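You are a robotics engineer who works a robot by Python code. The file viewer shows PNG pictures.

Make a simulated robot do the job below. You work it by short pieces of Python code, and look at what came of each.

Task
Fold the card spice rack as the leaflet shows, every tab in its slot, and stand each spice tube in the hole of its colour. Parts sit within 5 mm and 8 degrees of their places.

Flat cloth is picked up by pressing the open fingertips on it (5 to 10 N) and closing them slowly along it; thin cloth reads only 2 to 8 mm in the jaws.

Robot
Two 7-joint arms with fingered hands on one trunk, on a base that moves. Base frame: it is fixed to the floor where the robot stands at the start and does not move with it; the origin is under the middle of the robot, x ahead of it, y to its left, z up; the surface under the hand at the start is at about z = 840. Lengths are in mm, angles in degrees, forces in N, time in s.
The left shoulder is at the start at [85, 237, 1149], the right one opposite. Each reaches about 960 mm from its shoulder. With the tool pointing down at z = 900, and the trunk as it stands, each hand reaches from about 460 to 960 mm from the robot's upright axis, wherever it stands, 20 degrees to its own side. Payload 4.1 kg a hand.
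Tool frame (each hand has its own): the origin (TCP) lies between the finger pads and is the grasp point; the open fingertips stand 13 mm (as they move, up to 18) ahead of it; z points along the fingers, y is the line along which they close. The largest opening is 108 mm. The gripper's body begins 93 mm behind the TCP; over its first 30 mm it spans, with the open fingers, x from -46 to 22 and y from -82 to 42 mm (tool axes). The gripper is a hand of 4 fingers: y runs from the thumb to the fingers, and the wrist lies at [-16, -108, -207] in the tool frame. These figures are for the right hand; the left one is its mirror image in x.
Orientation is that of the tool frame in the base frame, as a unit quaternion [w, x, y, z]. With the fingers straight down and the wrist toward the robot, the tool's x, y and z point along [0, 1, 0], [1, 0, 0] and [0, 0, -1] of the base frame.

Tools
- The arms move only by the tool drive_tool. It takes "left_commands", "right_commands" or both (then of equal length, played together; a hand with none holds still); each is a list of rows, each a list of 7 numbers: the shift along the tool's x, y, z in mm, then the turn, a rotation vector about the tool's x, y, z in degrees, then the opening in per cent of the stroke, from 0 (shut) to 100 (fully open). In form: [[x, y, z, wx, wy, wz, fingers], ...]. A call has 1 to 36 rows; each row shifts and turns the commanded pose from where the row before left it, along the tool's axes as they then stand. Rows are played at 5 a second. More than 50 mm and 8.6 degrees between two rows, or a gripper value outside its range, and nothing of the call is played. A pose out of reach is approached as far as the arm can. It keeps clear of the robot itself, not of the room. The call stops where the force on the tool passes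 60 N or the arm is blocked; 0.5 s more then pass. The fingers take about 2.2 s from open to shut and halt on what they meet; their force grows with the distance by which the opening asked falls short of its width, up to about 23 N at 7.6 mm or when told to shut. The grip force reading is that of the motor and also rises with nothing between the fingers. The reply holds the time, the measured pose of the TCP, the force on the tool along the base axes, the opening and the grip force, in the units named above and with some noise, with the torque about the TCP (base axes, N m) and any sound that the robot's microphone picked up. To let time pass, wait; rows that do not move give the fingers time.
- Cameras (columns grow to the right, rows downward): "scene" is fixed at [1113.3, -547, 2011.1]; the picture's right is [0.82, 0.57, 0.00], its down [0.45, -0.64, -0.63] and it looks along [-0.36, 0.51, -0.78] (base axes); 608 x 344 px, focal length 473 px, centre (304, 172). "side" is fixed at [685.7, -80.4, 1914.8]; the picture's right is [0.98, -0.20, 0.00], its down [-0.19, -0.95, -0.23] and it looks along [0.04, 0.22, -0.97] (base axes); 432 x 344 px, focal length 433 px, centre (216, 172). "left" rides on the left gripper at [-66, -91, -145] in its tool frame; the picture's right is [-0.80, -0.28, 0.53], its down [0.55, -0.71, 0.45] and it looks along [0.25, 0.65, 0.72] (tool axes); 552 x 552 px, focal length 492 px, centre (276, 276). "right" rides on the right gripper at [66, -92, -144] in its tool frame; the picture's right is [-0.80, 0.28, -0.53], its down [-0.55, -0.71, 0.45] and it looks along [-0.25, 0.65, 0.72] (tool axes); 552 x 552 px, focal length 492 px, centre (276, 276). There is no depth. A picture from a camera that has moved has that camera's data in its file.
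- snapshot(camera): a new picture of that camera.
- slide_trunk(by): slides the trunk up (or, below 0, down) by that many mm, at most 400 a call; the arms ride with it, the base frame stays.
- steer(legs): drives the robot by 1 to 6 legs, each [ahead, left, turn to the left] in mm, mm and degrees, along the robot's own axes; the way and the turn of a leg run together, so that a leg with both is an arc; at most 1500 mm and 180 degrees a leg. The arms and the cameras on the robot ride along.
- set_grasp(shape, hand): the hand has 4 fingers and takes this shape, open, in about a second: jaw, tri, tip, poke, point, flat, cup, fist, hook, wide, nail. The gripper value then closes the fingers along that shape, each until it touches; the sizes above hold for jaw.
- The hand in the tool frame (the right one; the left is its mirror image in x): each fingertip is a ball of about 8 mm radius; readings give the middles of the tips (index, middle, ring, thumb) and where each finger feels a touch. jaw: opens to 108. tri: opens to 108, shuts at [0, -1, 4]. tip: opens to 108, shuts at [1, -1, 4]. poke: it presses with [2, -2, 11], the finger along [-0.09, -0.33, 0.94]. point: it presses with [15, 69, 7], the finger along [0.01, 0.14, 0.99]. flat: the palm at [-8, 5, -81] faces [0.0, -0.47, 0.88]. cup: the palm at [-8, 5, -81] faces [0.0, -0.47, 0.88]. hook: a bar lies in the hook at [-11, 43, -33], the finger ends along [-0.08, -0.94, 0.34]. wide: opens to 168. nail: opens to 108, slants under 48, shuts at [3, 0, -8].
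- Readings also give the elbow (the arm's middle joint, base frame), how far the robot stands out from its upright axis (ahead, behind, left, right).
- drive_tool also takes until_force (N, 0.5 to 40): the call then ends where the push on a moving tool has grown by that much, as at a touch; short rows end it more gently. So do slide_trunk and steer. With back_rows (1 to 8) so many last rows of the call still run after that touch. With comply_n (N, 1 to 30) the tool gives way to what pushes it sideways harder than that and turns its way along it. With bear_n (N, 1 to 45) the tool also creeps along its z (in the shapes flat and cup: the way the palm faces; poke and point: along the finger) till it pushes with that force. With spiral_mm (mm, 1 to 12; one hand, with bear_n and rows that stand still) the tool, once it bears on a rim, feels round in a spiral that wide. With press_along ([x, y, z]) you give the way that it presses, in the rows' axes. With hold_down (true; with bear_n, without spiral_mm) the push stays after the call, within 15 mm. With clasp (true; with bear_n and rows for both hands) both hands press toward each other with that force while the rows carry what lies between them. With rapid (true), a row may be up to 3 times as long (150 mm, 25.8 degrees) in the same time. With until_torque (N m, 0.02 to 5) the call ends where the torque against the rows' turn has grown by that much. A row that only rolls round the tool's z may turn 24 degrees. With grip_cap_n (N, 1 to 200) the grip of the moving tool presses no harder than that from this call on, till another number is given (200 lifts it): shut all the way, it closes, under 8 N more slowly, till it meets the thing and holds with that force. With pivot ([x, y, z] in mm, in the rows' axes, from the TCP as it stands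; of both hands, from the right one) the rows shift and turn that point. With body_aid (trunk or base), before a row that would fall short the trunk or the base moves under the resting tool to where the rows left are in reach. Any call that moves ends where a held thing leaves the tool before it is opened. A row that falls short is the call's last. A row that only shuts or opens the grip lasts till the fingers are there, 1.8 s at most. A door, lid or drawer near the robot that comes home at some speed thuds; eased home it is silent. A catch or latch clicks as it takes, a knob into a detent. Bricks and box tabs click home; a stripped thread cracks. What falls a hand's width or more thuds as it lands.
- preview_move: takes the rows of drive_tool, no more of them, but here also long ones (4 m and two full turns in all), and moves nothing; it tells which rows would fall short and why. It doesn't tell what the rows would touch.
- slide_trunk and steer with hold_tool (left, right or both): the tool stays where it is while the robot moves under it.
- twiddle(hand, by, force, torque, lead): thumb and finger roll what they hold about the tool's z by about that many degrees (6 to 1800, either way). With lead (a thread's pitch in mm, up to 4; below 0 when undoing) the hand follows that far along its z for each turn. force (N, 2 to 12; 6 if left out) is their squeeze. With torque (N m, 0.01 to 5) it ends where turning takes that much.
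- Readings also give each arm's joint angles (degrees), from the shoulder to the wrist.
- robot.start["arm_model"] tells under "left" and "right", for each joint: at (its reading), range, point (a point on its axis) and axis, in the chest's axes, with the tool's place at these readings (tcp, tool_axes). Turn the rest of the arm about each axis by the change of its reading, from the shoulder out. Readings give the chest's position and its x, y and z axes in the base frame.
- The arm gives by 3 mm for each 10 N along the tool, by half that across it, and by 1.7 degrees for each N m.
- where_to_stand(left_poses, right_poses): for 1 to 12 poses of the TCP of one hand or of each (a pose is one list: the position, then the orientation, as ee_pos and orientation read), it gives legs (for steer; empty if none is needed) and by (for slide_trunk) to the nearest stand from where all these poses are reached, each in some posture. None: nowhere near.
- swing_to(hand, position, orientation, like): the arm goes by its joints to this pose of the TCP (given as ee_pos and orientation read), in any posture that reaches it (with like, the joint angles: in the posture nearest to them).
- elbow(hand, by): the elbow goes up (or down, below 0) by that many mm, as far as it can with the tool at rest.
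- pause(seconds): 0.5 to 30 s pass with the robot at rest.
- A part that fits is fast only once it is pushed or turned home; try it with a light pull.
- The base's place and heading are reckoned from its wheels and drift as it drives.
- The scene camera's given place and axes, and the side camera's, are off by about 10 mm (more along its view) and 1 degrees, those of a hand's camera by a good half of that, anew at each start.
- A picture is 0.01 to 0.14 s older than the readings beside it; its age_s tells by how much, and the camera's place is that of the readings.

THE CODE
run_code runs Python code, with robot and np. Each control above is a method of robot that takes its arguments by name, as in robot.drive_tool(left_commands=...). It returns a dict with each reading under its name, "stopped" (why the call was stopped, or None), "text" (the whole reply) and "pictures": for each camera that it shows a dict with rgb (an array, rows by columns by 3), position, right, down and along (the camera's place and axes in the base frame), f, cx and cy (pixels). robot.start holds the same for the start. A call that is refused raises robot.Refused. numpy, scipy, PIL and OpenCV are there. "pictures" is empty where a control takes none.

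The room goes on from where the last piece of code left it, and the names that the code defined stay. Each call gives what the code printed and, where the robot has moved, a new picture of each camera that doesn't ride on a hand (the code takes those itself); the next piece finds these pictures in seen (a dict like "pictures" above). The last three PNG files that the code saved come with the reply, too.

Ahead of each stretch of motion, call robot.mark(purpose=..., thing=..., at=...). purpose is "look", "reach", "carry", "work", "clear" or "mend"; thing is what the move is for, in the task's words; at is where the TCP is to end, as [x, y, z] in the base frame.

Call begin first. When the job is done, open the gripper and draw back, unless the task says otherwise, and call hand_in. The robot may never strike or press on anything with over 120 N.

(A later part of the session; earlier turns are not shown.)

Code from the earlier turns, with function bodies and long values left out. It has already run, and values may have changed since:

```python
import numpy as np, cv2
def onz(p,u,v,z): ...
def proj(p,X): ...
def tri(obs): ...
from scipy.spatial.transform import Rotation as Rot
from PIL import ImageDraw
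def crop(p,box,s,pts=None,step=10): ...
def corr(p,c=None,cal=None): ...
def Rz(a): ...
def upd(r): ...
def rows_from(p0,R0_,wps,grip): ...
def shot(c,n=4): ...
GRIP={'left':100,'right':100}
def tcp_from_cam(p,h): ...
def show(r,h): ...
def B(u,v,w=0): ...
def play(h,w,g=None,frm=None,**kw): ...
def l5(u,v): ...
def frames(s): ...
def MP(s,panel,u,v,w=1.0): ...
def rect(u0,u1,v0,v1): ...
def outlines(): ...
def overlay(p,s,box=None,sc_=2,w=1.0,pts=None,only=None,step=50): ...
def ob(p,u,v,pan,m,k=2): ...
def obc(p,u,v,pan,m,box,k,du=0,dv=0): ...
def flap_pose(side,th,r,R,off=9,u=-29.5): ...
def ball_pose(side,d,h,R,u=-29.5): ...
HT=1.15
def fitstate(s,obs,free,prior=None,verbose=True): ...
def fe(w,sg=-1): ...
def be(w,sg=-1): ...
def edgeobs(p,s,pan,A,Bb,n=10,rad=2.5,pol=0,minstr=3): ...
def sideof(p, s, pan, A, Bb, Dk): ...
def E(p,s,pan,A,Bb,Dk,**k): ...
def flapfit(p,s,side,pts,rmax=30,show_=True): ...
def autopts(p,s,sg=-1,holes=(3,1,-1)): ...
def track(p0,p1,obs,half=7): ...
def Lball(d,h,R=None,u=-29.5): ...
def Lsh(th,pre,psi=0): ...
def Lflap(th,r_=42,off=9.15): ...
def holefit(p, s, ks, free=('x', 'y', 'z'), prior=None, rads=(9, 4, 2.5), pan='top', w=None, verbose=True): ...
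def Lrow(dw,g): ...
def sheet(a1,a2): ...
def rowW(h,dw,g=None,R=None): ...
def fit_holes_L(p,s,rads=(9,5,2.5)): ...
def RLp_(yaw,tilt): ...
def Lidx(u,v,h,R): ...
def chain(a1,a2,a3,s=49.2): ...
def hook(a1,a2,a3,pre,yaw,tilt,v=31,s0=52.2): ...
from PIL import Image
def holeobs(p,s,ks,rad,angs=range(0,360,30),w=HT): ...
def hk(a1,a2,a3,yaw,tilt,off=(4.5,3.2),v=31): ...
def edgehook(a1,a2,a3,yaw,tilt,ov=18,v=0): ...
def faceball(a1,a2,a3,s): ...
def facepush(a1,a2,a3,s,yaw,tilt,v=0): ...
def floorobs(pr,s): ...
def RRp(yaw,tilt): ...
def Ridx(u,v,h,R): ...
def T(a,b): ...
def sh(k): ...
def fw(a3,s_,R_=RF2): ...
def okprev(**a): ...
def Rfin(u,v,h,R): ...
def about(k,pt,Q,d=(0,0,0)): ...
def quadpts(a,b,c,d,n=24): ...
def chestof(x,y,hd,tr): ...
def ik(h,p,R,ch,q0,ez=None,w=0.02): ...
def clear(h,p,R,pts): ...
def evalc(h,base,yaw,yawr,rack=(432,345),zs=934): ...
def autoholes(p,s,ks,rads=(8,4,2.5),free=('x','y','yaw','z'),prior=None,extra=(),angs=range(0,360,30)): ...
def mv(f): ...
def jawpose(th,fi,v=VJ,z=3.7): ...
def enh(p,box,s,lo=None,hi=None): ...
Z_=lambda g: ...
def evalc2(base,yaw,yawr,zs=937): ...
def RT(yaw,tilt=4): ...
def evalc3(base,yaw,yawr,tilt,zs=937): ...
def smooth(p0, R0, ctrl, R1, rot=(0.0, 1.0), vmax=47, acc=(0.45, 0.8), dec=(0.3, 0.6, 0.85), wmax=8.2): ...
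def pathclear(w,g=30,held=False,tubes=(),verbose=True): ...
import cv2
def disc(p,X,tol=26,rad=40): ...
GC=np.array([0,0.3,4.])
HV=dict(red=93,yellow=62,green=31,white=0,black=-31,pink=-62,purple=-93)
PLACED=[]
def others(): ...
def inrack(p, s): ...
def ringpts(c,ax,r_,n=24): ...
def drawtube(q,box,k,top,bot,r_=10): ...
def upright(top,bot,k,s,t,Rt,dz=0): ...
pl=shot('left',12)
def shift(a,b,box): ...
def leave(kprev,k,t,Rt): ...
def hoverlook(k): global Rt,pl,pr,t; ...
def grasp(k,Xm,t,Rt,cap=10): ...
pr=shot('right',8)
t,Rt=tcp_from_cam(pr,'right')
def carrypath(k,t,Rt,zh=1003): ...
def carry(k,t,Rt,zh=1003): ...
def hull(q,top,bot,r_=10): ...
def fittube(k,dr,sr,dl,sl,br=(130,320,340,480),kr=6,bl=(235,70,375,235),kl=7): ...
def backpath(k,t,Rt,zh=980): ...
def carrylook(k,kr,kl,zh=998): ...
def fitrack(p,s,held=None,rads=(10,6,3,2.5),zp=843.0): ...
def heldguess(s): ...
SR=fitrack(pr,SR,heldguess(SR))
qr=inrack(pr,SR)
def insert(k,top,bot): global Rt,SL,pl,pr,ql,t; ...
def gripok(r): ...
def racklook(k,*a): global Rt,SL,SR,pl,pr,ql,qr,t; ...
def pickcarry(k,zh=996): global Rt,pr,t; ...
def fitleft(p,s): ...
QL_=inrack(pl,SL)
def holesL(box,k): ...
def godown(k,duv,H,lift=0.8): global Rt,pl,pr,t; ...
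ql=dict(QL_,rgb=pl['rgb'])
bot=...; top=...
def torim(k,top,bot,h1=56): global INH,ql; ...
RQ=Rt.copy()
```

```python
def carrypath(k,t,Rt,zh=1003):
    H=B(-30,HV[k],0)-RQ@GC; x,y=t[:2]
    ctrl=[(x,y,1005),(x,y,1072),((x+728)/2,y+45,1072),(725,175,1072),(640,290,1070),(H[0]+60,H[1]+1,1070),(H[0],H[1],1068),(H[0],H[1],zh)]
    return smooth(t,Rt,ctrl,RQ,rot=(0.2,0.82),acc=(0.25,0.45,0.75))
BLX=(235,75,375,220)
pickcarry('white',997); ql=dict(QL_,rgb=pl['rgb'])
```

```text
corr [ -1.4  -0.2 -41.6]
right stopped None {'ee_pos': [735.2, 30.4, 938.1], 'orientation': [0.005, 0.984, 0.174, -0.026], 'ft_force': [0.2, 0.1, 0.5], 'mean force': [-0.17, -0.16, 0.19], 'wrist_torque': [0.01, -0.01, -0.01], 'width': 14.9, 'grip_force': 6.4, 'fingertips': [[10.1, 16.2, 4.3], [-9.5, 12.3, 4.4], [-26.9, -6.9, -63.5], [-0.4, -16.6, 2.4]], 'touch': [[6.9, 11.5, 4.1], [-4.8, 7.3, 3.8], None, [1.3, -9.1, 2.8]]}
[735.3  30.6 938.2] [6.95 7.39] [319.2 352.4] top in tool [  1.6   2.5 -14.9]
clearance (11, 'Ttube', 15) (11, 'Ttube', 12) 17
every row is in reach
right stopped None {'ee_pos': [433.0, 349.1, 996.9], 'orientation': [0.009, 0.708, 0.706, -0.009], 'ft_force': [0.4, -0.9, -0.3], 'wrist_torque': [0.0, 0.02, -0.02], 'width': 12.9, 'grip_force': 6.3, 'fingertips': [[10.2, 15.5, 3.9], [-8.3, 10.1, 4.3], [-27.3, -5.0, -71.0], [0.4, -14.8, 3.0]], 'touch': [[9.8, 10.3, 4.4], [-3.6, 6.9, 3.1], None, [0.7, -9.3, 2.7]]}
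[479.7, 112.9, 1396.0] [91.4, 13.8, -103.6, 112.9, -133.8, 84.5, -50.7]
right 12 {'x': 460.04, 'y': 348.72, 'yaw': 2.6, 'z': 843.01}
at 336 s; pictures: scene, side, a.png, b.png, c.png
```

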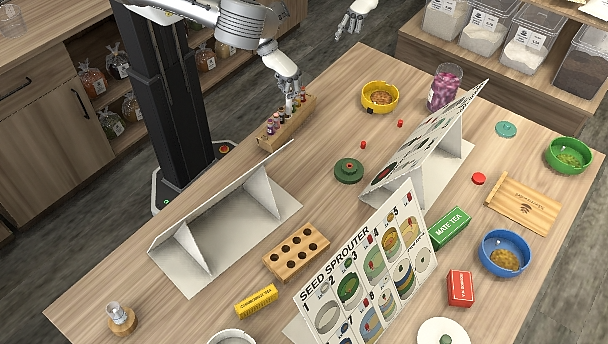

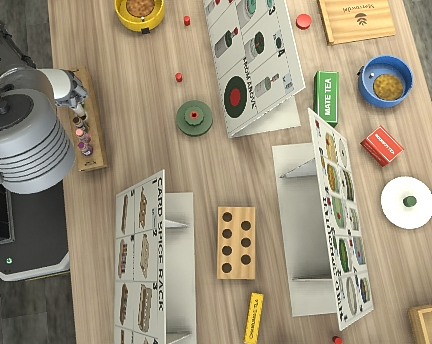

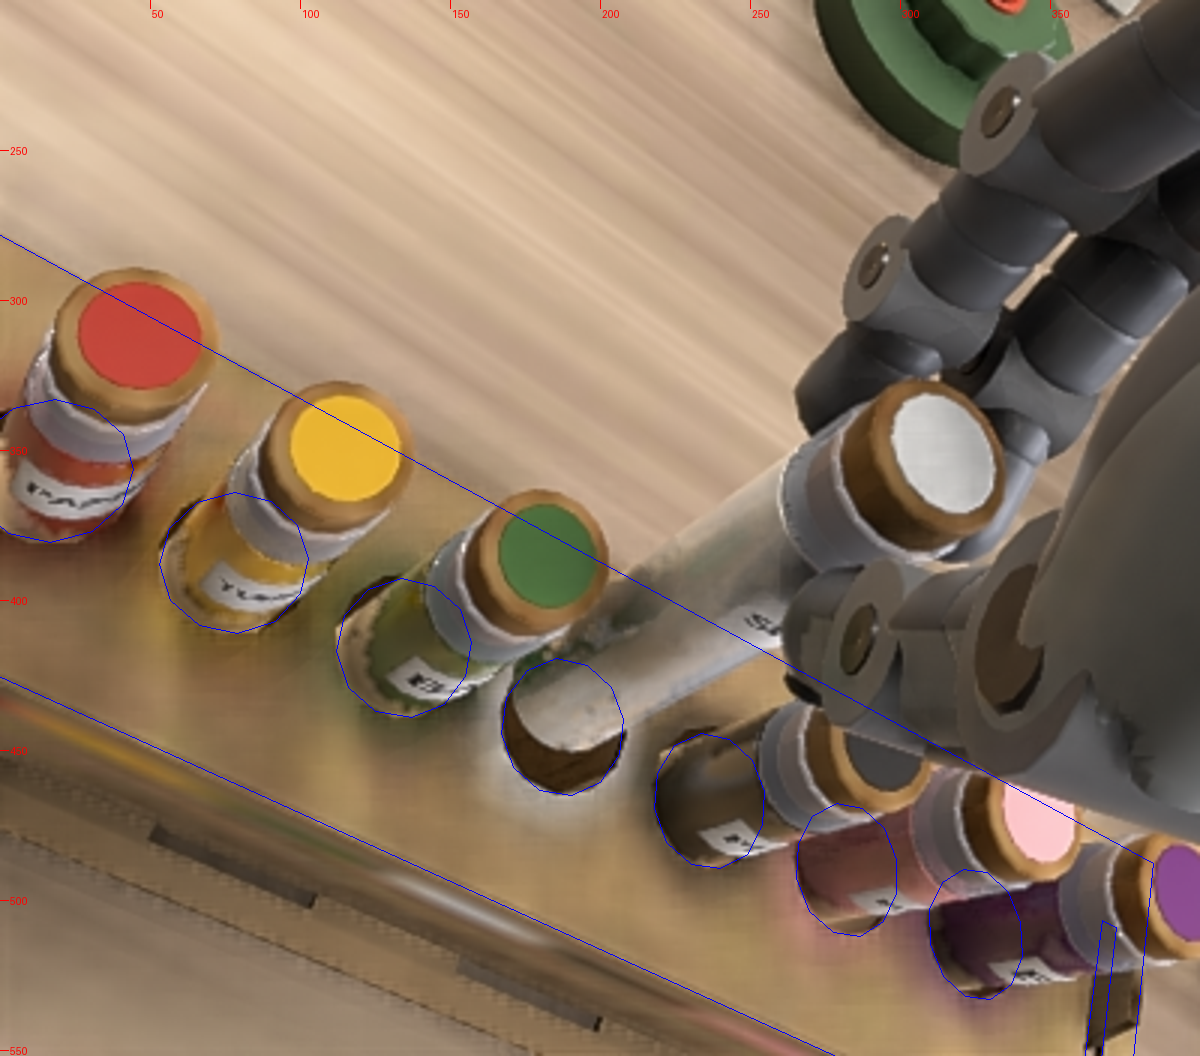

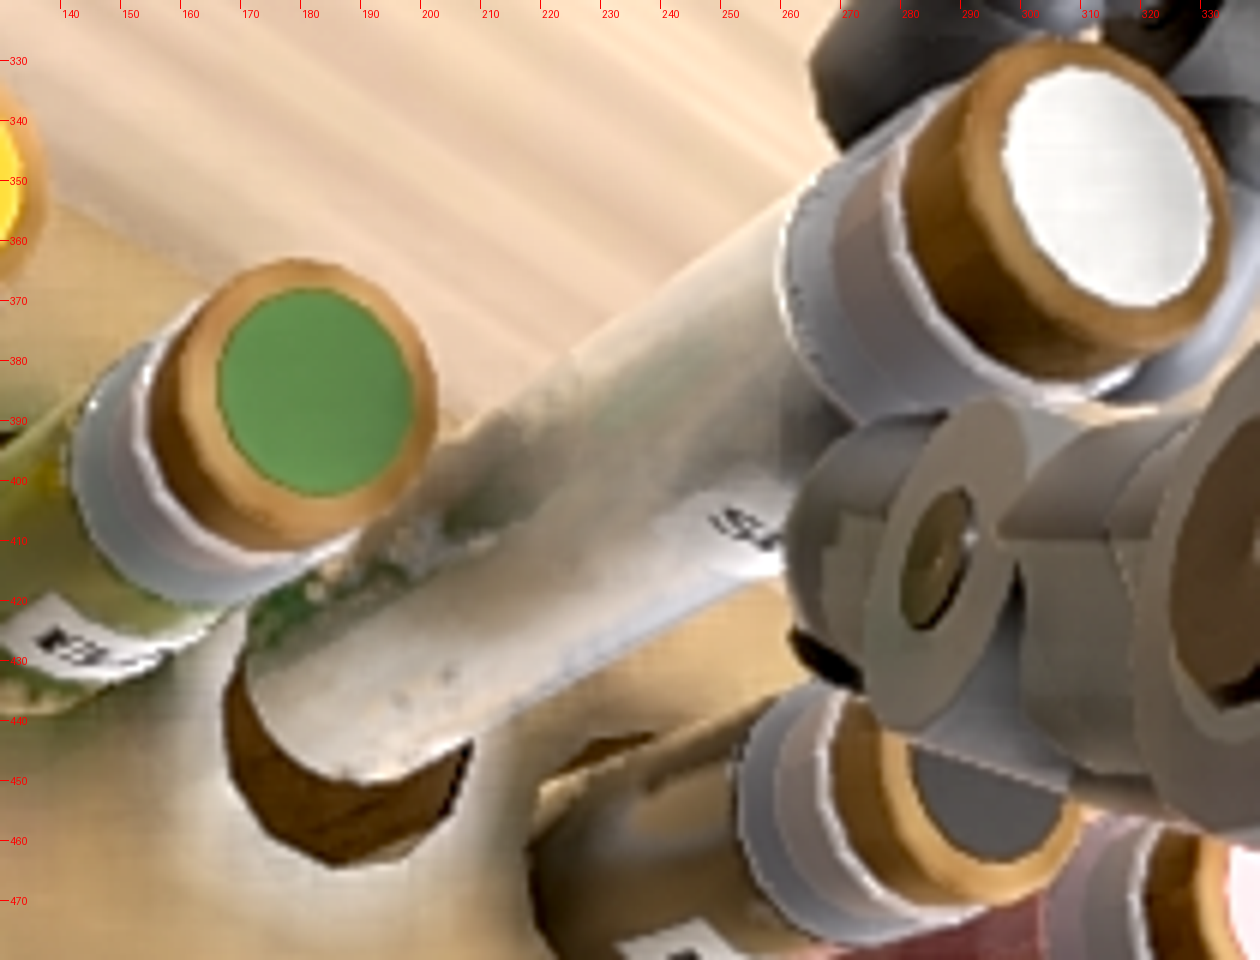

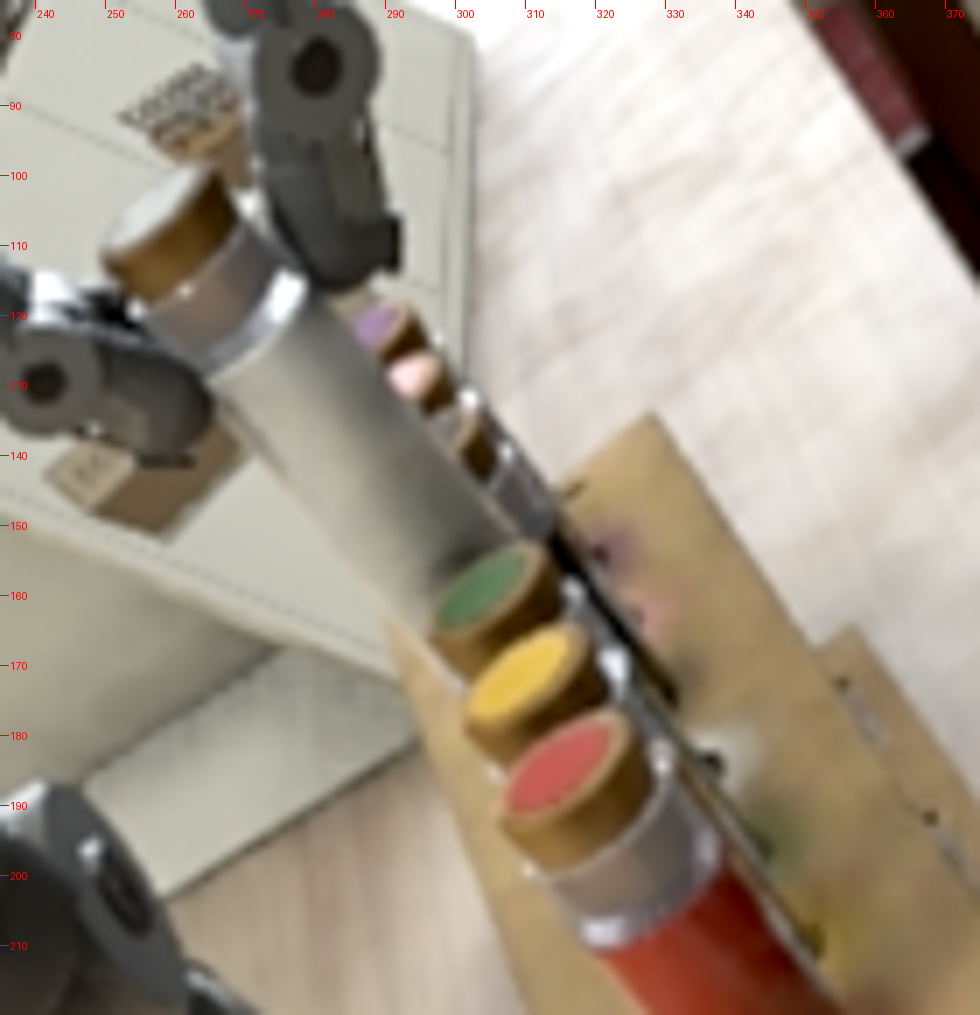

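```python
top,bot=fittube('white',(1107,187),[(243,660),(247,612),(258,712),(300,763),(365,785),(420,772),(470,742),(560,690),(660,630),(470,430),(570,352),(680,275),(780,198)],(158,207),[(340,310),(410,405),(490,500),(230,420),(280,480),(400,620),(450,680)],bl=BLX)
Q=Rz(SR['yaw']); o=np.array([SR['x'],SR['y'],SR['z']]); print('top in tool',(Rt.T@(o+Q@top-t)).round(1))
for k in('red','yellow','green'):
    c,rr,_=disc(pr,o+Q@np.array([-30,HV[k],108.1])); print(k,(Q.T@(c-o)).round(1),rr.round(2))
```

```text
top [-24.7   8.5 171. ] bot [-28.2   5.3  64.2] L 106.9 [-0.4 -0.1 -0.7 -0.4 -0.2  0.   0.4 -0.3 -0.2 -0.   0.5  0.1 -0.3 -1.
 -0.7  0.1 -0.2  0.5  0.1 -0.5  0.1 -0.2 -0.2 -0.6 -0.6]
top in tool [  5.1  -0.2 -17.6]
red [-29.5  91.5 108.1] [7.2  7.36]
yellow [-29.8  61.7 108.1] [7.19 7.24]
green [-29.7  29.9 108.1] [7.18 7.23]
at 336 s; pictures: a.png, b.png
```

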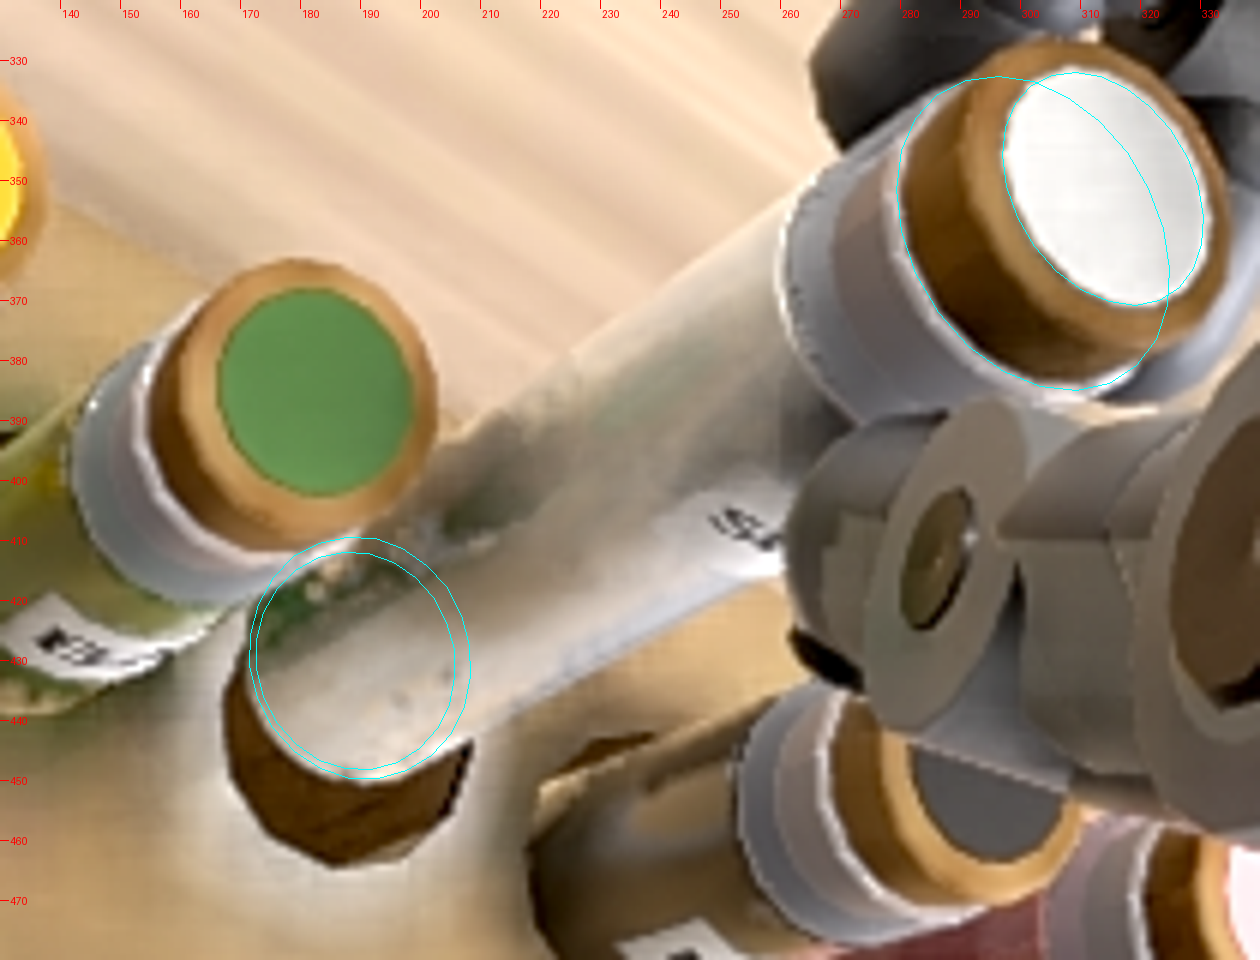

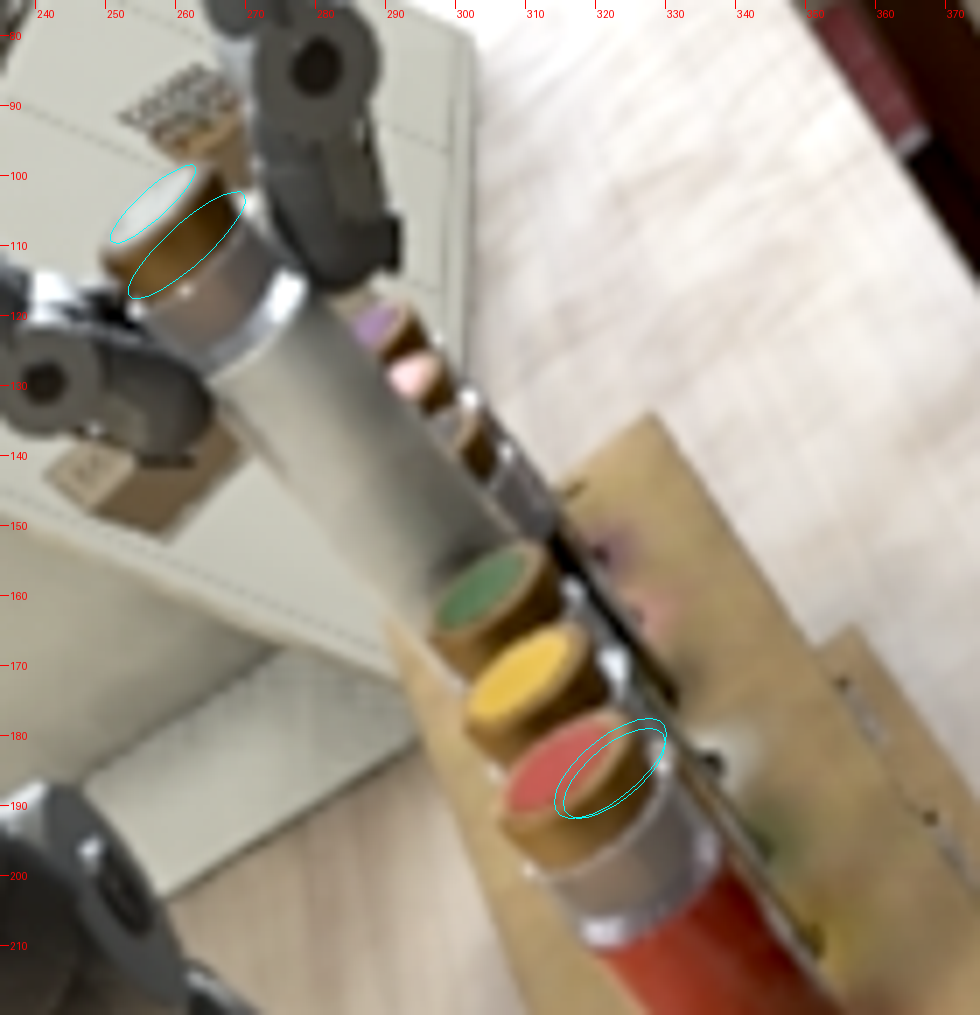

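```python
_up=upright
def upright(top,bot,k,s,t,Rt,dz=0):
    p1,R1=_up(top,bot,k,s,t,Rt,dz); c=np.array([s['x'],s['y'],0])+Rz(s['yaw'])@np.array([-30,HV[k],0.]); c[2]=p1[2]
    return c+Rz(7)@(p1-c),Rz(7)@R1
top2=top+0.3*np.array([1.8,-1.3,-2.7]); bot2=bot+0.3*np.array([1.0,-0.7,-2.7])
tp,bt=torim('white',top2,bot2); upright=_up
```

```text
corr [-4.3 -7.8 -0. ] [ 1.8 -1.8  7. ]
right stopped None {'ee_pos': [427.6, 341.3, 989.7], 'orientation': [0.006, 0.665, 0.747, 0.014], 'ft_force': [0.8, 0.8, -0.1], 'wrist_torque': [0.0, 0.0, -0.03], 'width': 13.2, 'grip_force': 6.1, 'fingertips': [[10.2, 15.5, 3.9], [-8.3, 10.1, 4.3], [-27.3, -5.0, -71.0], [0.4, -14.8, 3.0]], 'touch': [[9.6, 10.0, 4.7], [-4.8, 7.1, 4.2], None, [1.2, -8.5, 3.4]]}
right 11 {'x': 461.21, 'y': 349.49, 'yaw': 2.6, 'z': 843.01}
top [-32.5  -1.1 163.8] bot [-33.   -0.8  56.9]
at 337 s; pictures: scene, side, a.png, b.png
```

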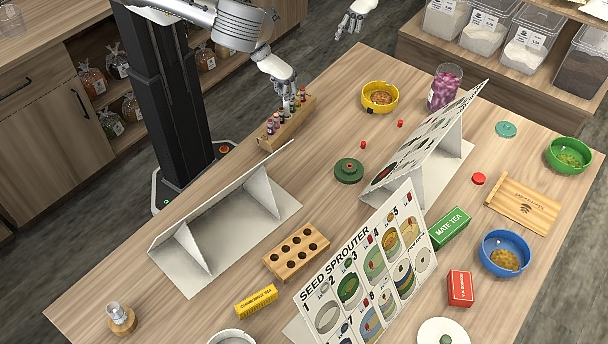

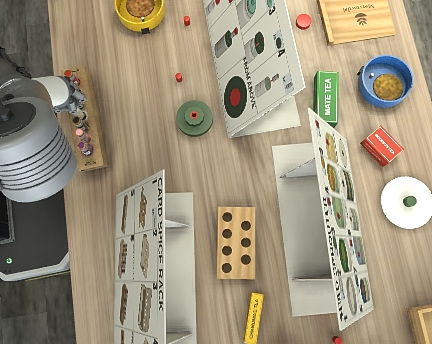

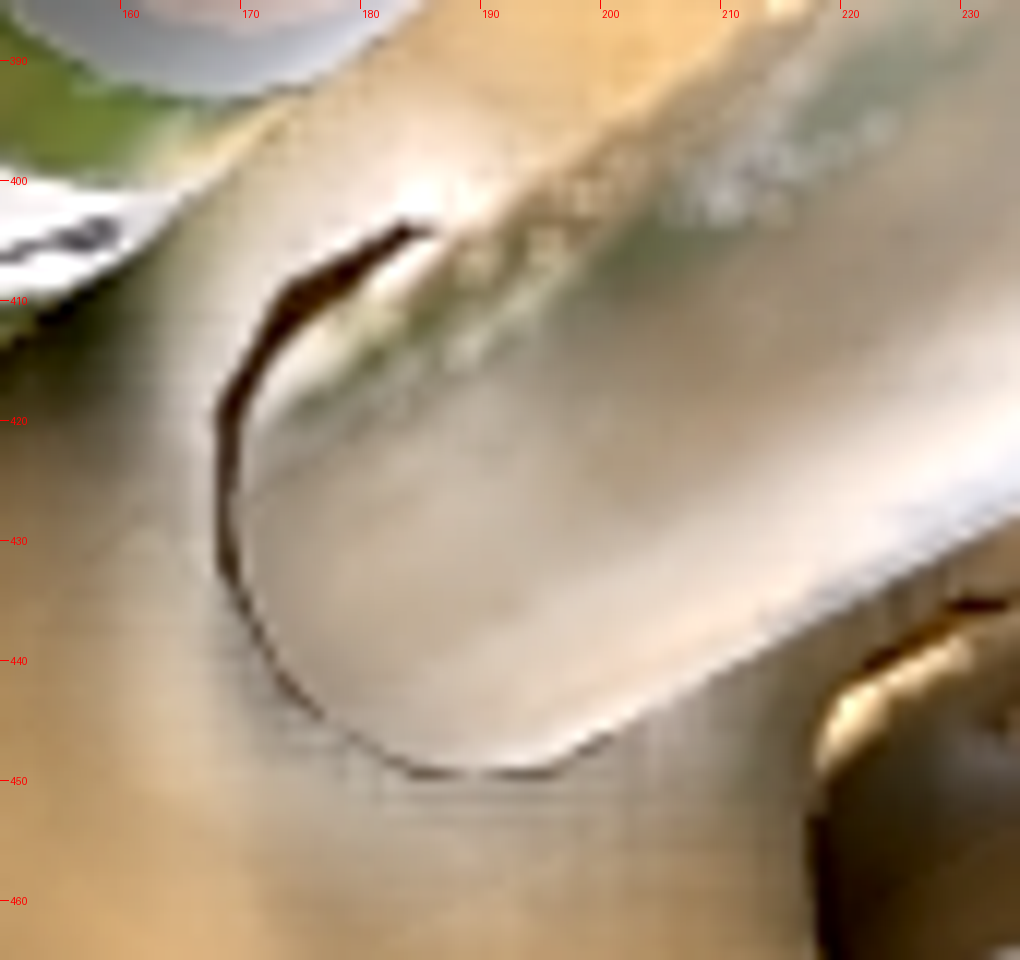

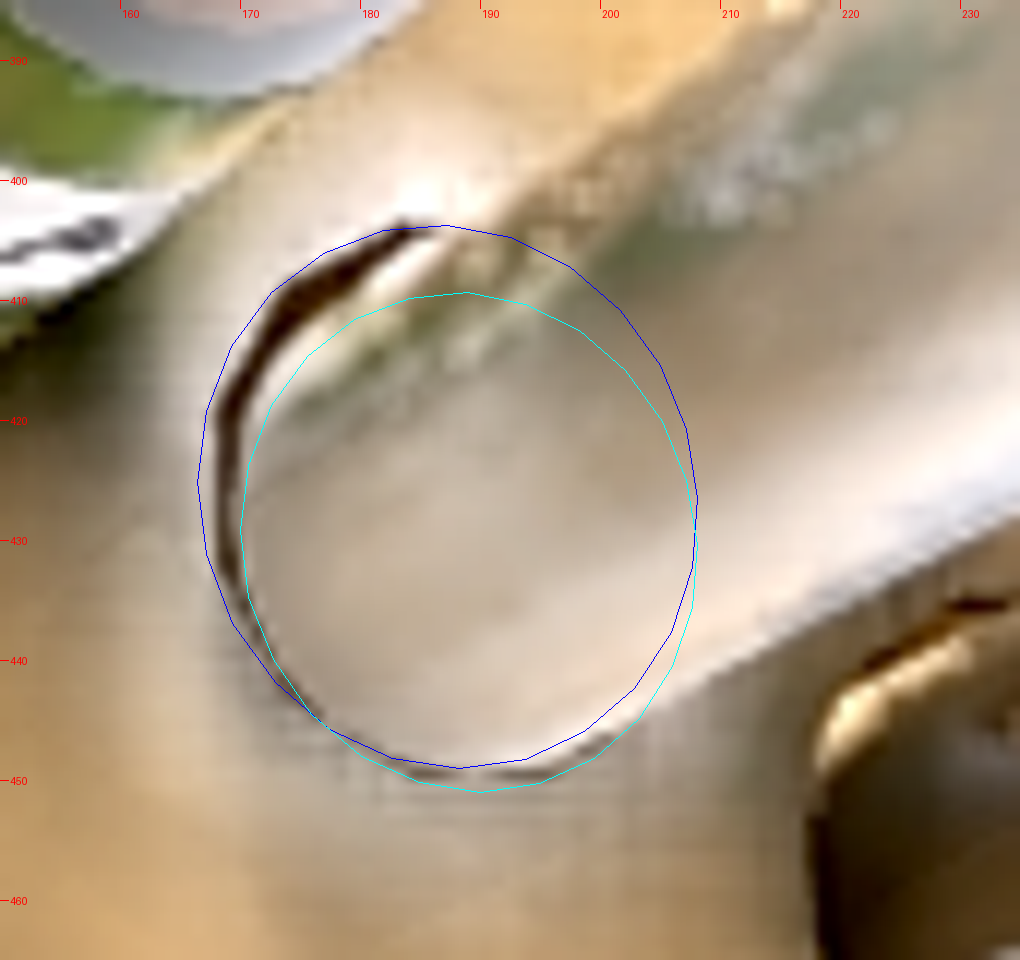

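```python
hc=onz(qr,*(proj(qr,np.array([-30,0,53.15]))+[1.7,0.8]),53.15); bc=onz(qr,*(proj(qr,bt)+[-0.2,-1.3]),bt[2]); print(hc.round(1),bc.round(1))
r=godown('white',(hc-bc)[:2],bt[2],lift=-1.0)
```

```text
[-29.9  -1.   53.2] [-32.4  -0.4  56.9]
right stopped stopped in row 8 (right hand): the force on the tool changed by as much as was asked; the commanded pose now lies on the row's line, as far along as the tool got {'ee_pos': [429.8, 339.3, 934.4], 'orientation': [0.007, 0.665, 0.747, 0.014], 'ft_force': [-0.5, -0.2, -0.5], 'wrist_torque': [0.0, -0.01, 0.01], 'width': 11.9, 'grip_force': 7.3, 'fingertips': [[9.5, 16.1, 4.4], [-9.9, 9.3, 3.0], [-27.3, -5.0, -71.0], [0.1, -13.4, 2.8]], 'touch': [[8.1, 10.9, 3.5], [-3.1, 7.5, 3.8], None, [1.5, -8.9, 2.5]]}
moved [  1.6  -2.4 -54.8] bottom now 2.1
at 340 s; pictures: scene, side, a.png, b.png
```

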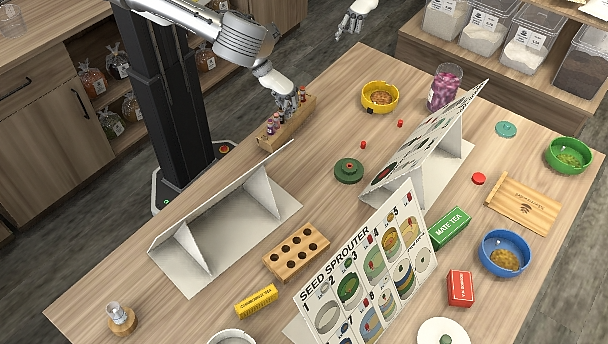

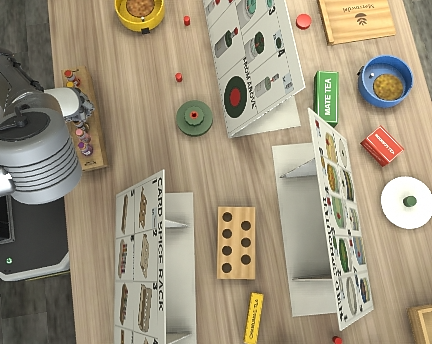

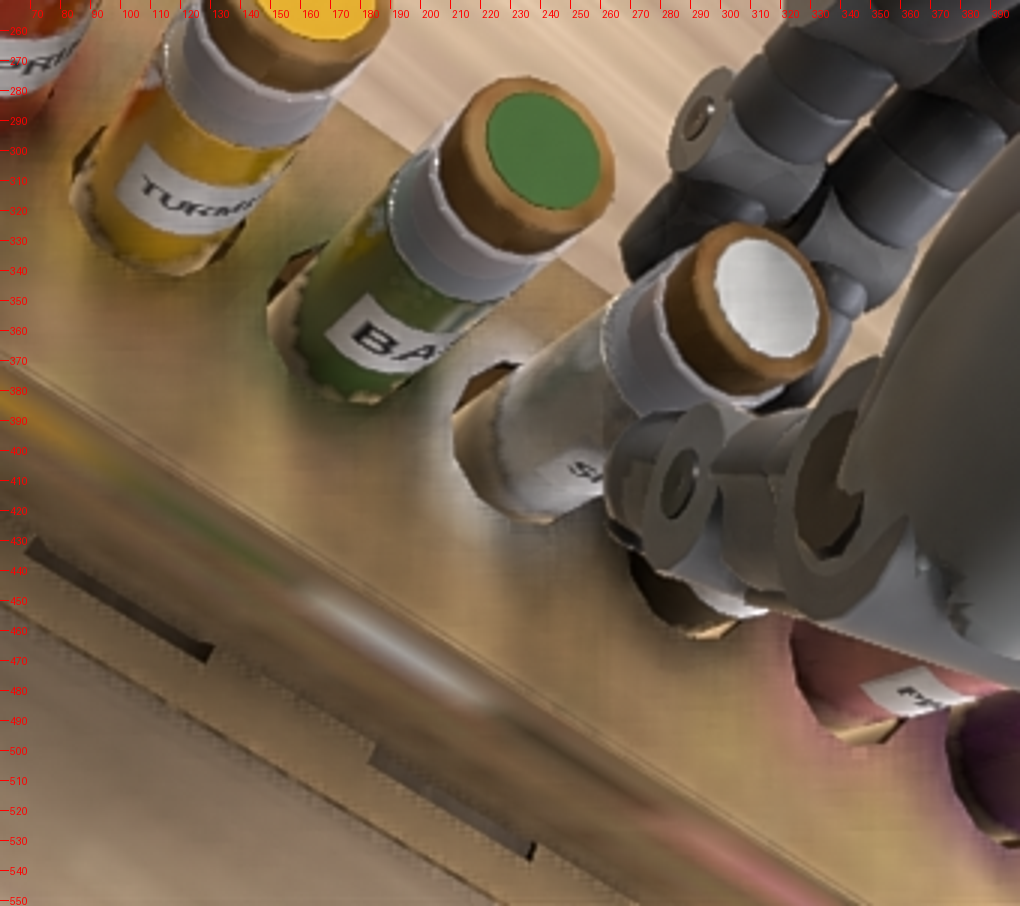

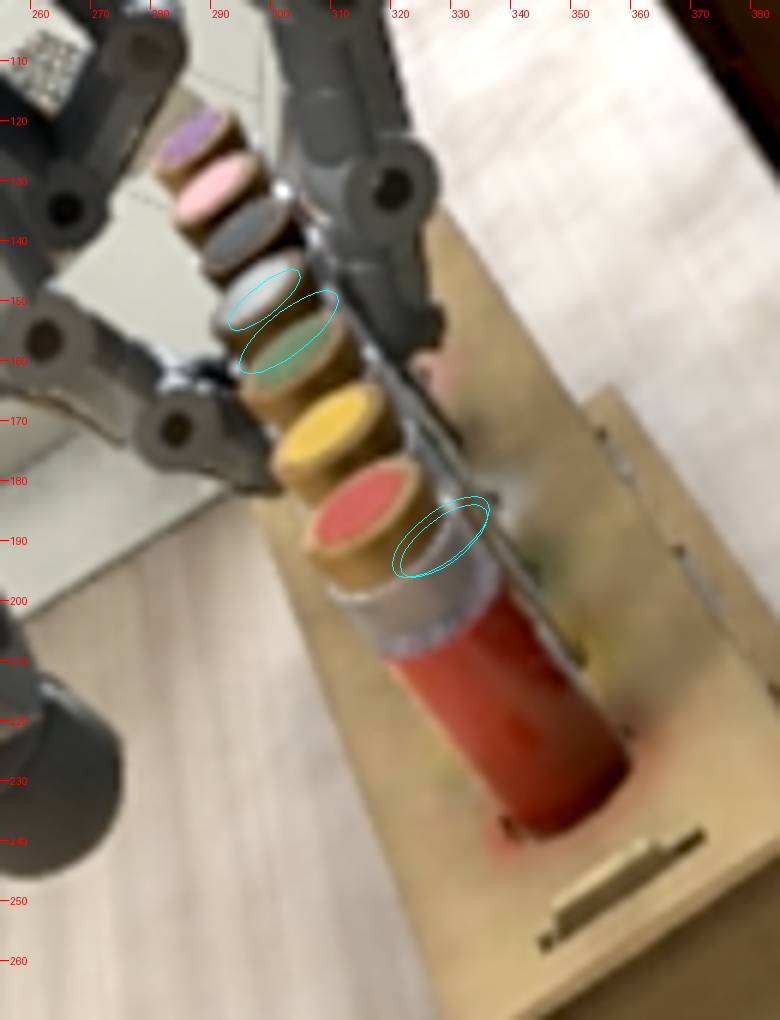

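```python
PLACED.append('white')
w=[(t+np.array(d,float),Rt) for d in((0,0,16),(0,0,45),(-2,-5,85),(-6,-15,125),(-10,-25,155),(-12,-30,170))]; g=[30,30,48,66,84,100]
rows=rows_from(t,Rt,w,g)
if okprev(right_commands=rows):
    robot.mark(purpose='clear',thing='white spice tube',at=[float(x) for x in w[-1][0].round(0)])
    r=upd(robot.drive_tool(right_commands=[Z_(30)]+rows+[Z_(100)])); GRIP['right']=100; show(r,'right')
    pr=shot('right',12); pl=shot('left',16); ps=shot('scene',16); pd=shot('side',16)
    crop(pr,(0,250,400,552),3).save('/tmp/a.png'); enh(pl,(260,105,440,320),5).save('/tmp/b.png'); crop(ps,(245,75,330,165),11).save('/tmp/c.png')
```

```text
every row is in reach
right stopped None {'ee_pos': [418.1, 312.2, 1102.4], 'orientation': [0.006, 0.665, 0.747, 0.014], 'ft_force': [-0.5, 0.6, -0.9], 'wrist_torque': [-0.02, 0.0, 0.0], 'width': 86.2, 'grip_force': 0.1, 'fingertips': [[9.1, 49.9, 5.4], [-9.2, 49.3, 3.9], [-27.2, -7.1, -59.9], [-6.2, -49.7, 2.3]]}
at 343 s; pictures: scene, side, a.png, b.png, c.png
```

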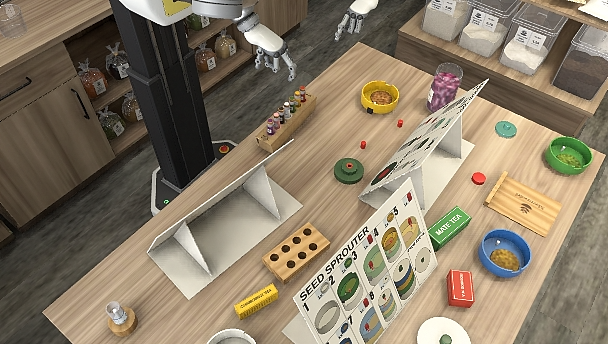

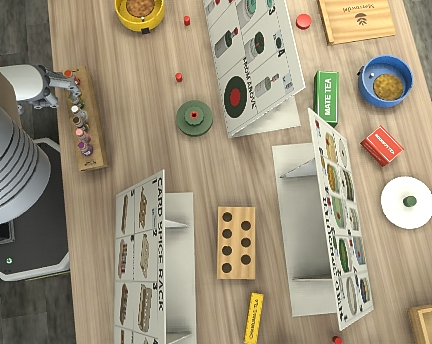

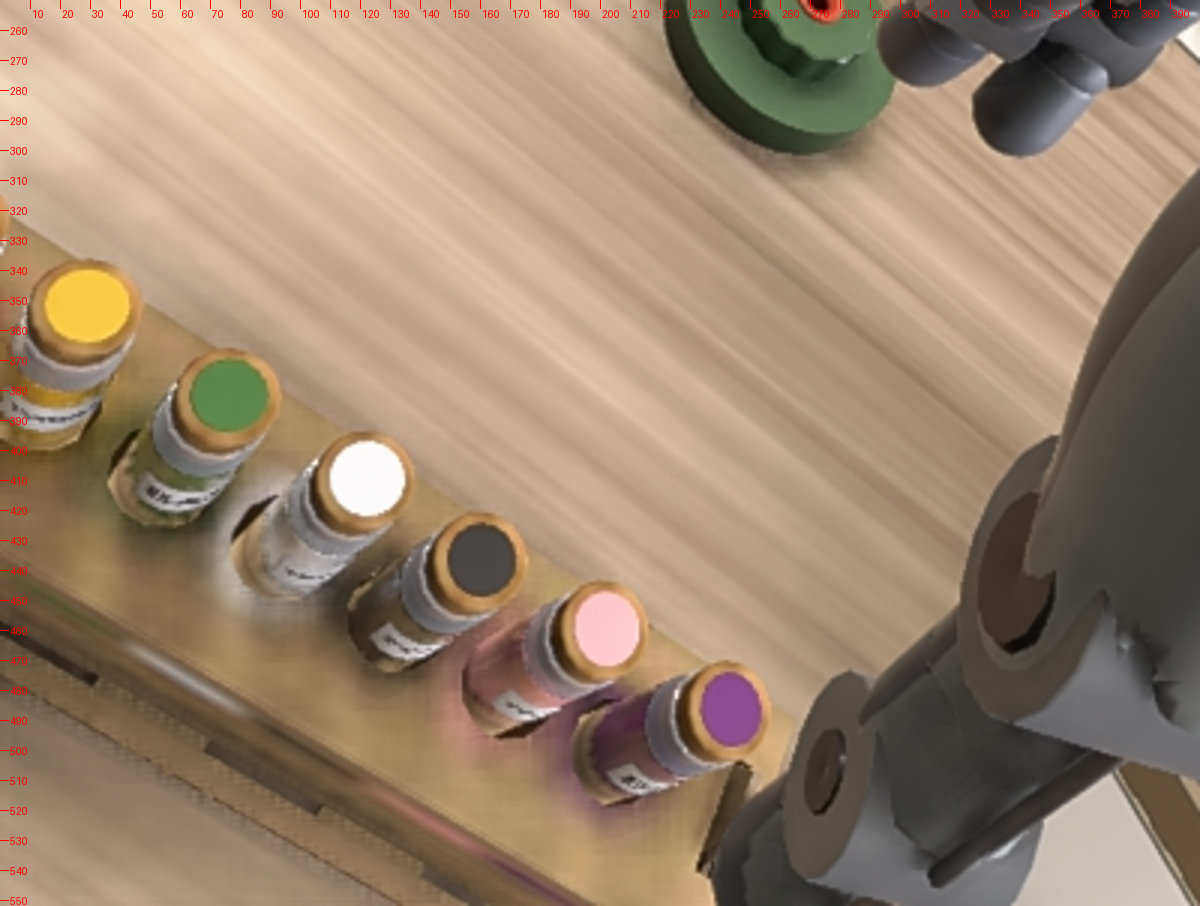

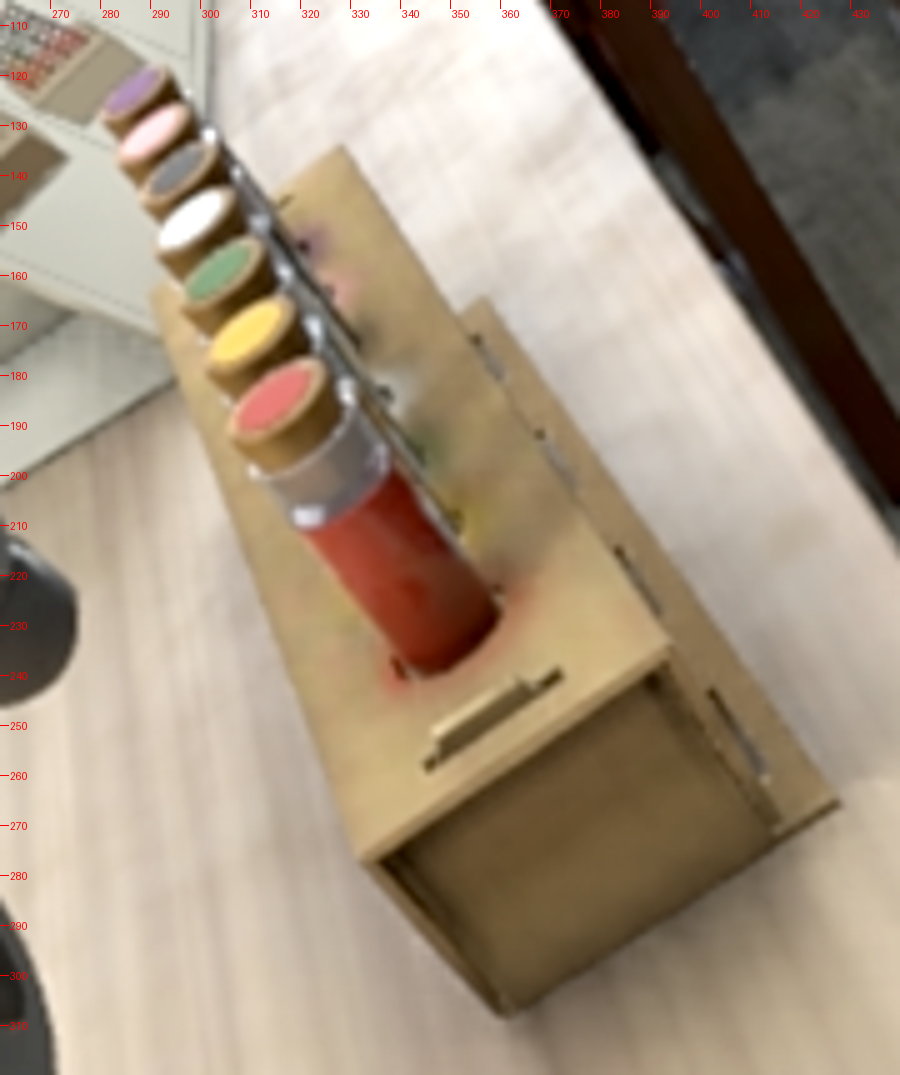

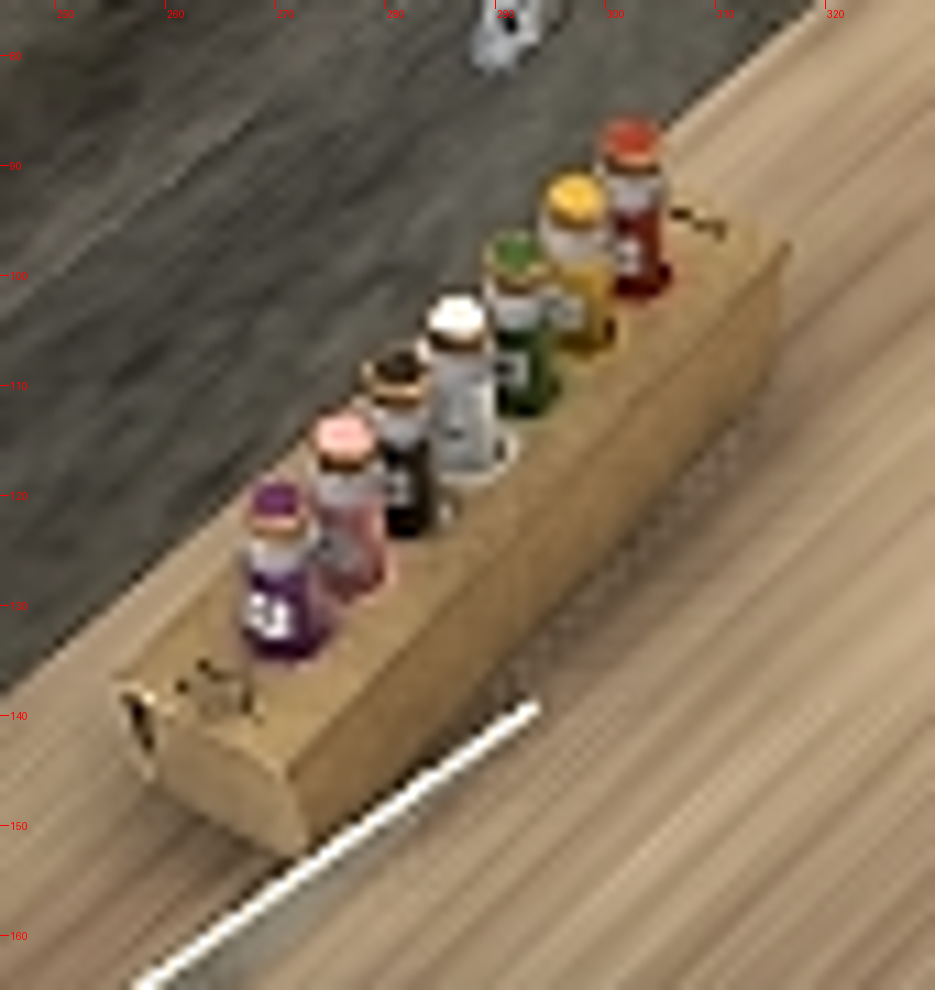

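```python
pr=shot('right',12); t,Rt=tcp_from_cam(pr,'right')
ql=dict(QL_,rgb=pl['rgb'])
LT=dict(purple=(135,90),pink=(153,131),black=(176,173),white=(193,218),green=(218,270),yellow=(246,329),red=(274,398))
s=dict(SR); o=[]
for (u,v),m in(((98,678),(-62.4,15.3,HT)),((322,814),(-62.4,-46.7,HT)),((203,751),(-62.4,-15.3,HT))): o.append(obc(pr,u,v,'floor',m,(0,250),3))
s=fitstate(s,o,['x','y'],verbose=False); qr=inrack(pr,s); Q=Rz(s['yaw']); oo=np.array([s['x'],s['y'],s['z']])
for k,(u,v) in LT.items():
    uvl=(260+u/5,105+v/5)
    if k=='red': print(k,'left camera only',onz(ql,*uvl,108.1).round(1)); continue
    c,rr,col=disc(pr,oo+Q@np.array([-30,HV[k],108.1]),rad=22); X_,e=tri([(qr,*proj(corr(pr),c)),(ql,*uvl)]); print(k,(X_-[-30,HV[k],108.1]).round(1),col.round())
st=robot.start['pictures']
c=Image.new('RGB',(1216+0,688+688))
c.paste(Image.fromarray(st['scene']['rgb']).resize((1216,688),Image.BICUBIC),(0,0)); c.paste(Image.fromarray(ps['rgb']).resize((1216,688),Image.BICUBIC),(0,688)); c.save('/tmp/a.png')
def dif(a,b):
    A,Bq=[cv2.GaussianBlur(x['rgb'].astype(np.float32),(0,0),1) for x in(a,b)]; Bq*=np.median(A/(Bq+1e-3)); return Image.fromarray(np.clip(np.abs(A-Bq)*4,0,255).astype(np.uint8))
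c=Image.new('RGB',(1040,344)); c.paste(dif(st['scene'],ps),(0,0)); c.paste(dif(st['side'],pd),(608,0)); c.resize((1560,516)).save('/tmp/b.png')
```

```text
purple [-1.   0.8  1.3] [144.  76. 147.]
pink [-0.8  2.4  1.4] [254. 202. 205.]
black [-1.9  1.6  0.6] [74. 70. 69.]
white [-1.  -0.8  0.9] [253. 252. 252.]
green [-1.6 -0.3  0.9] [ 94. 136.  76.]
yellow [-1.7  0.1  0.9] [251. 204.  72.]
red left camera only [-30.1  90.7 108.1]
at 343 s; pictures: a.png, b.png
```

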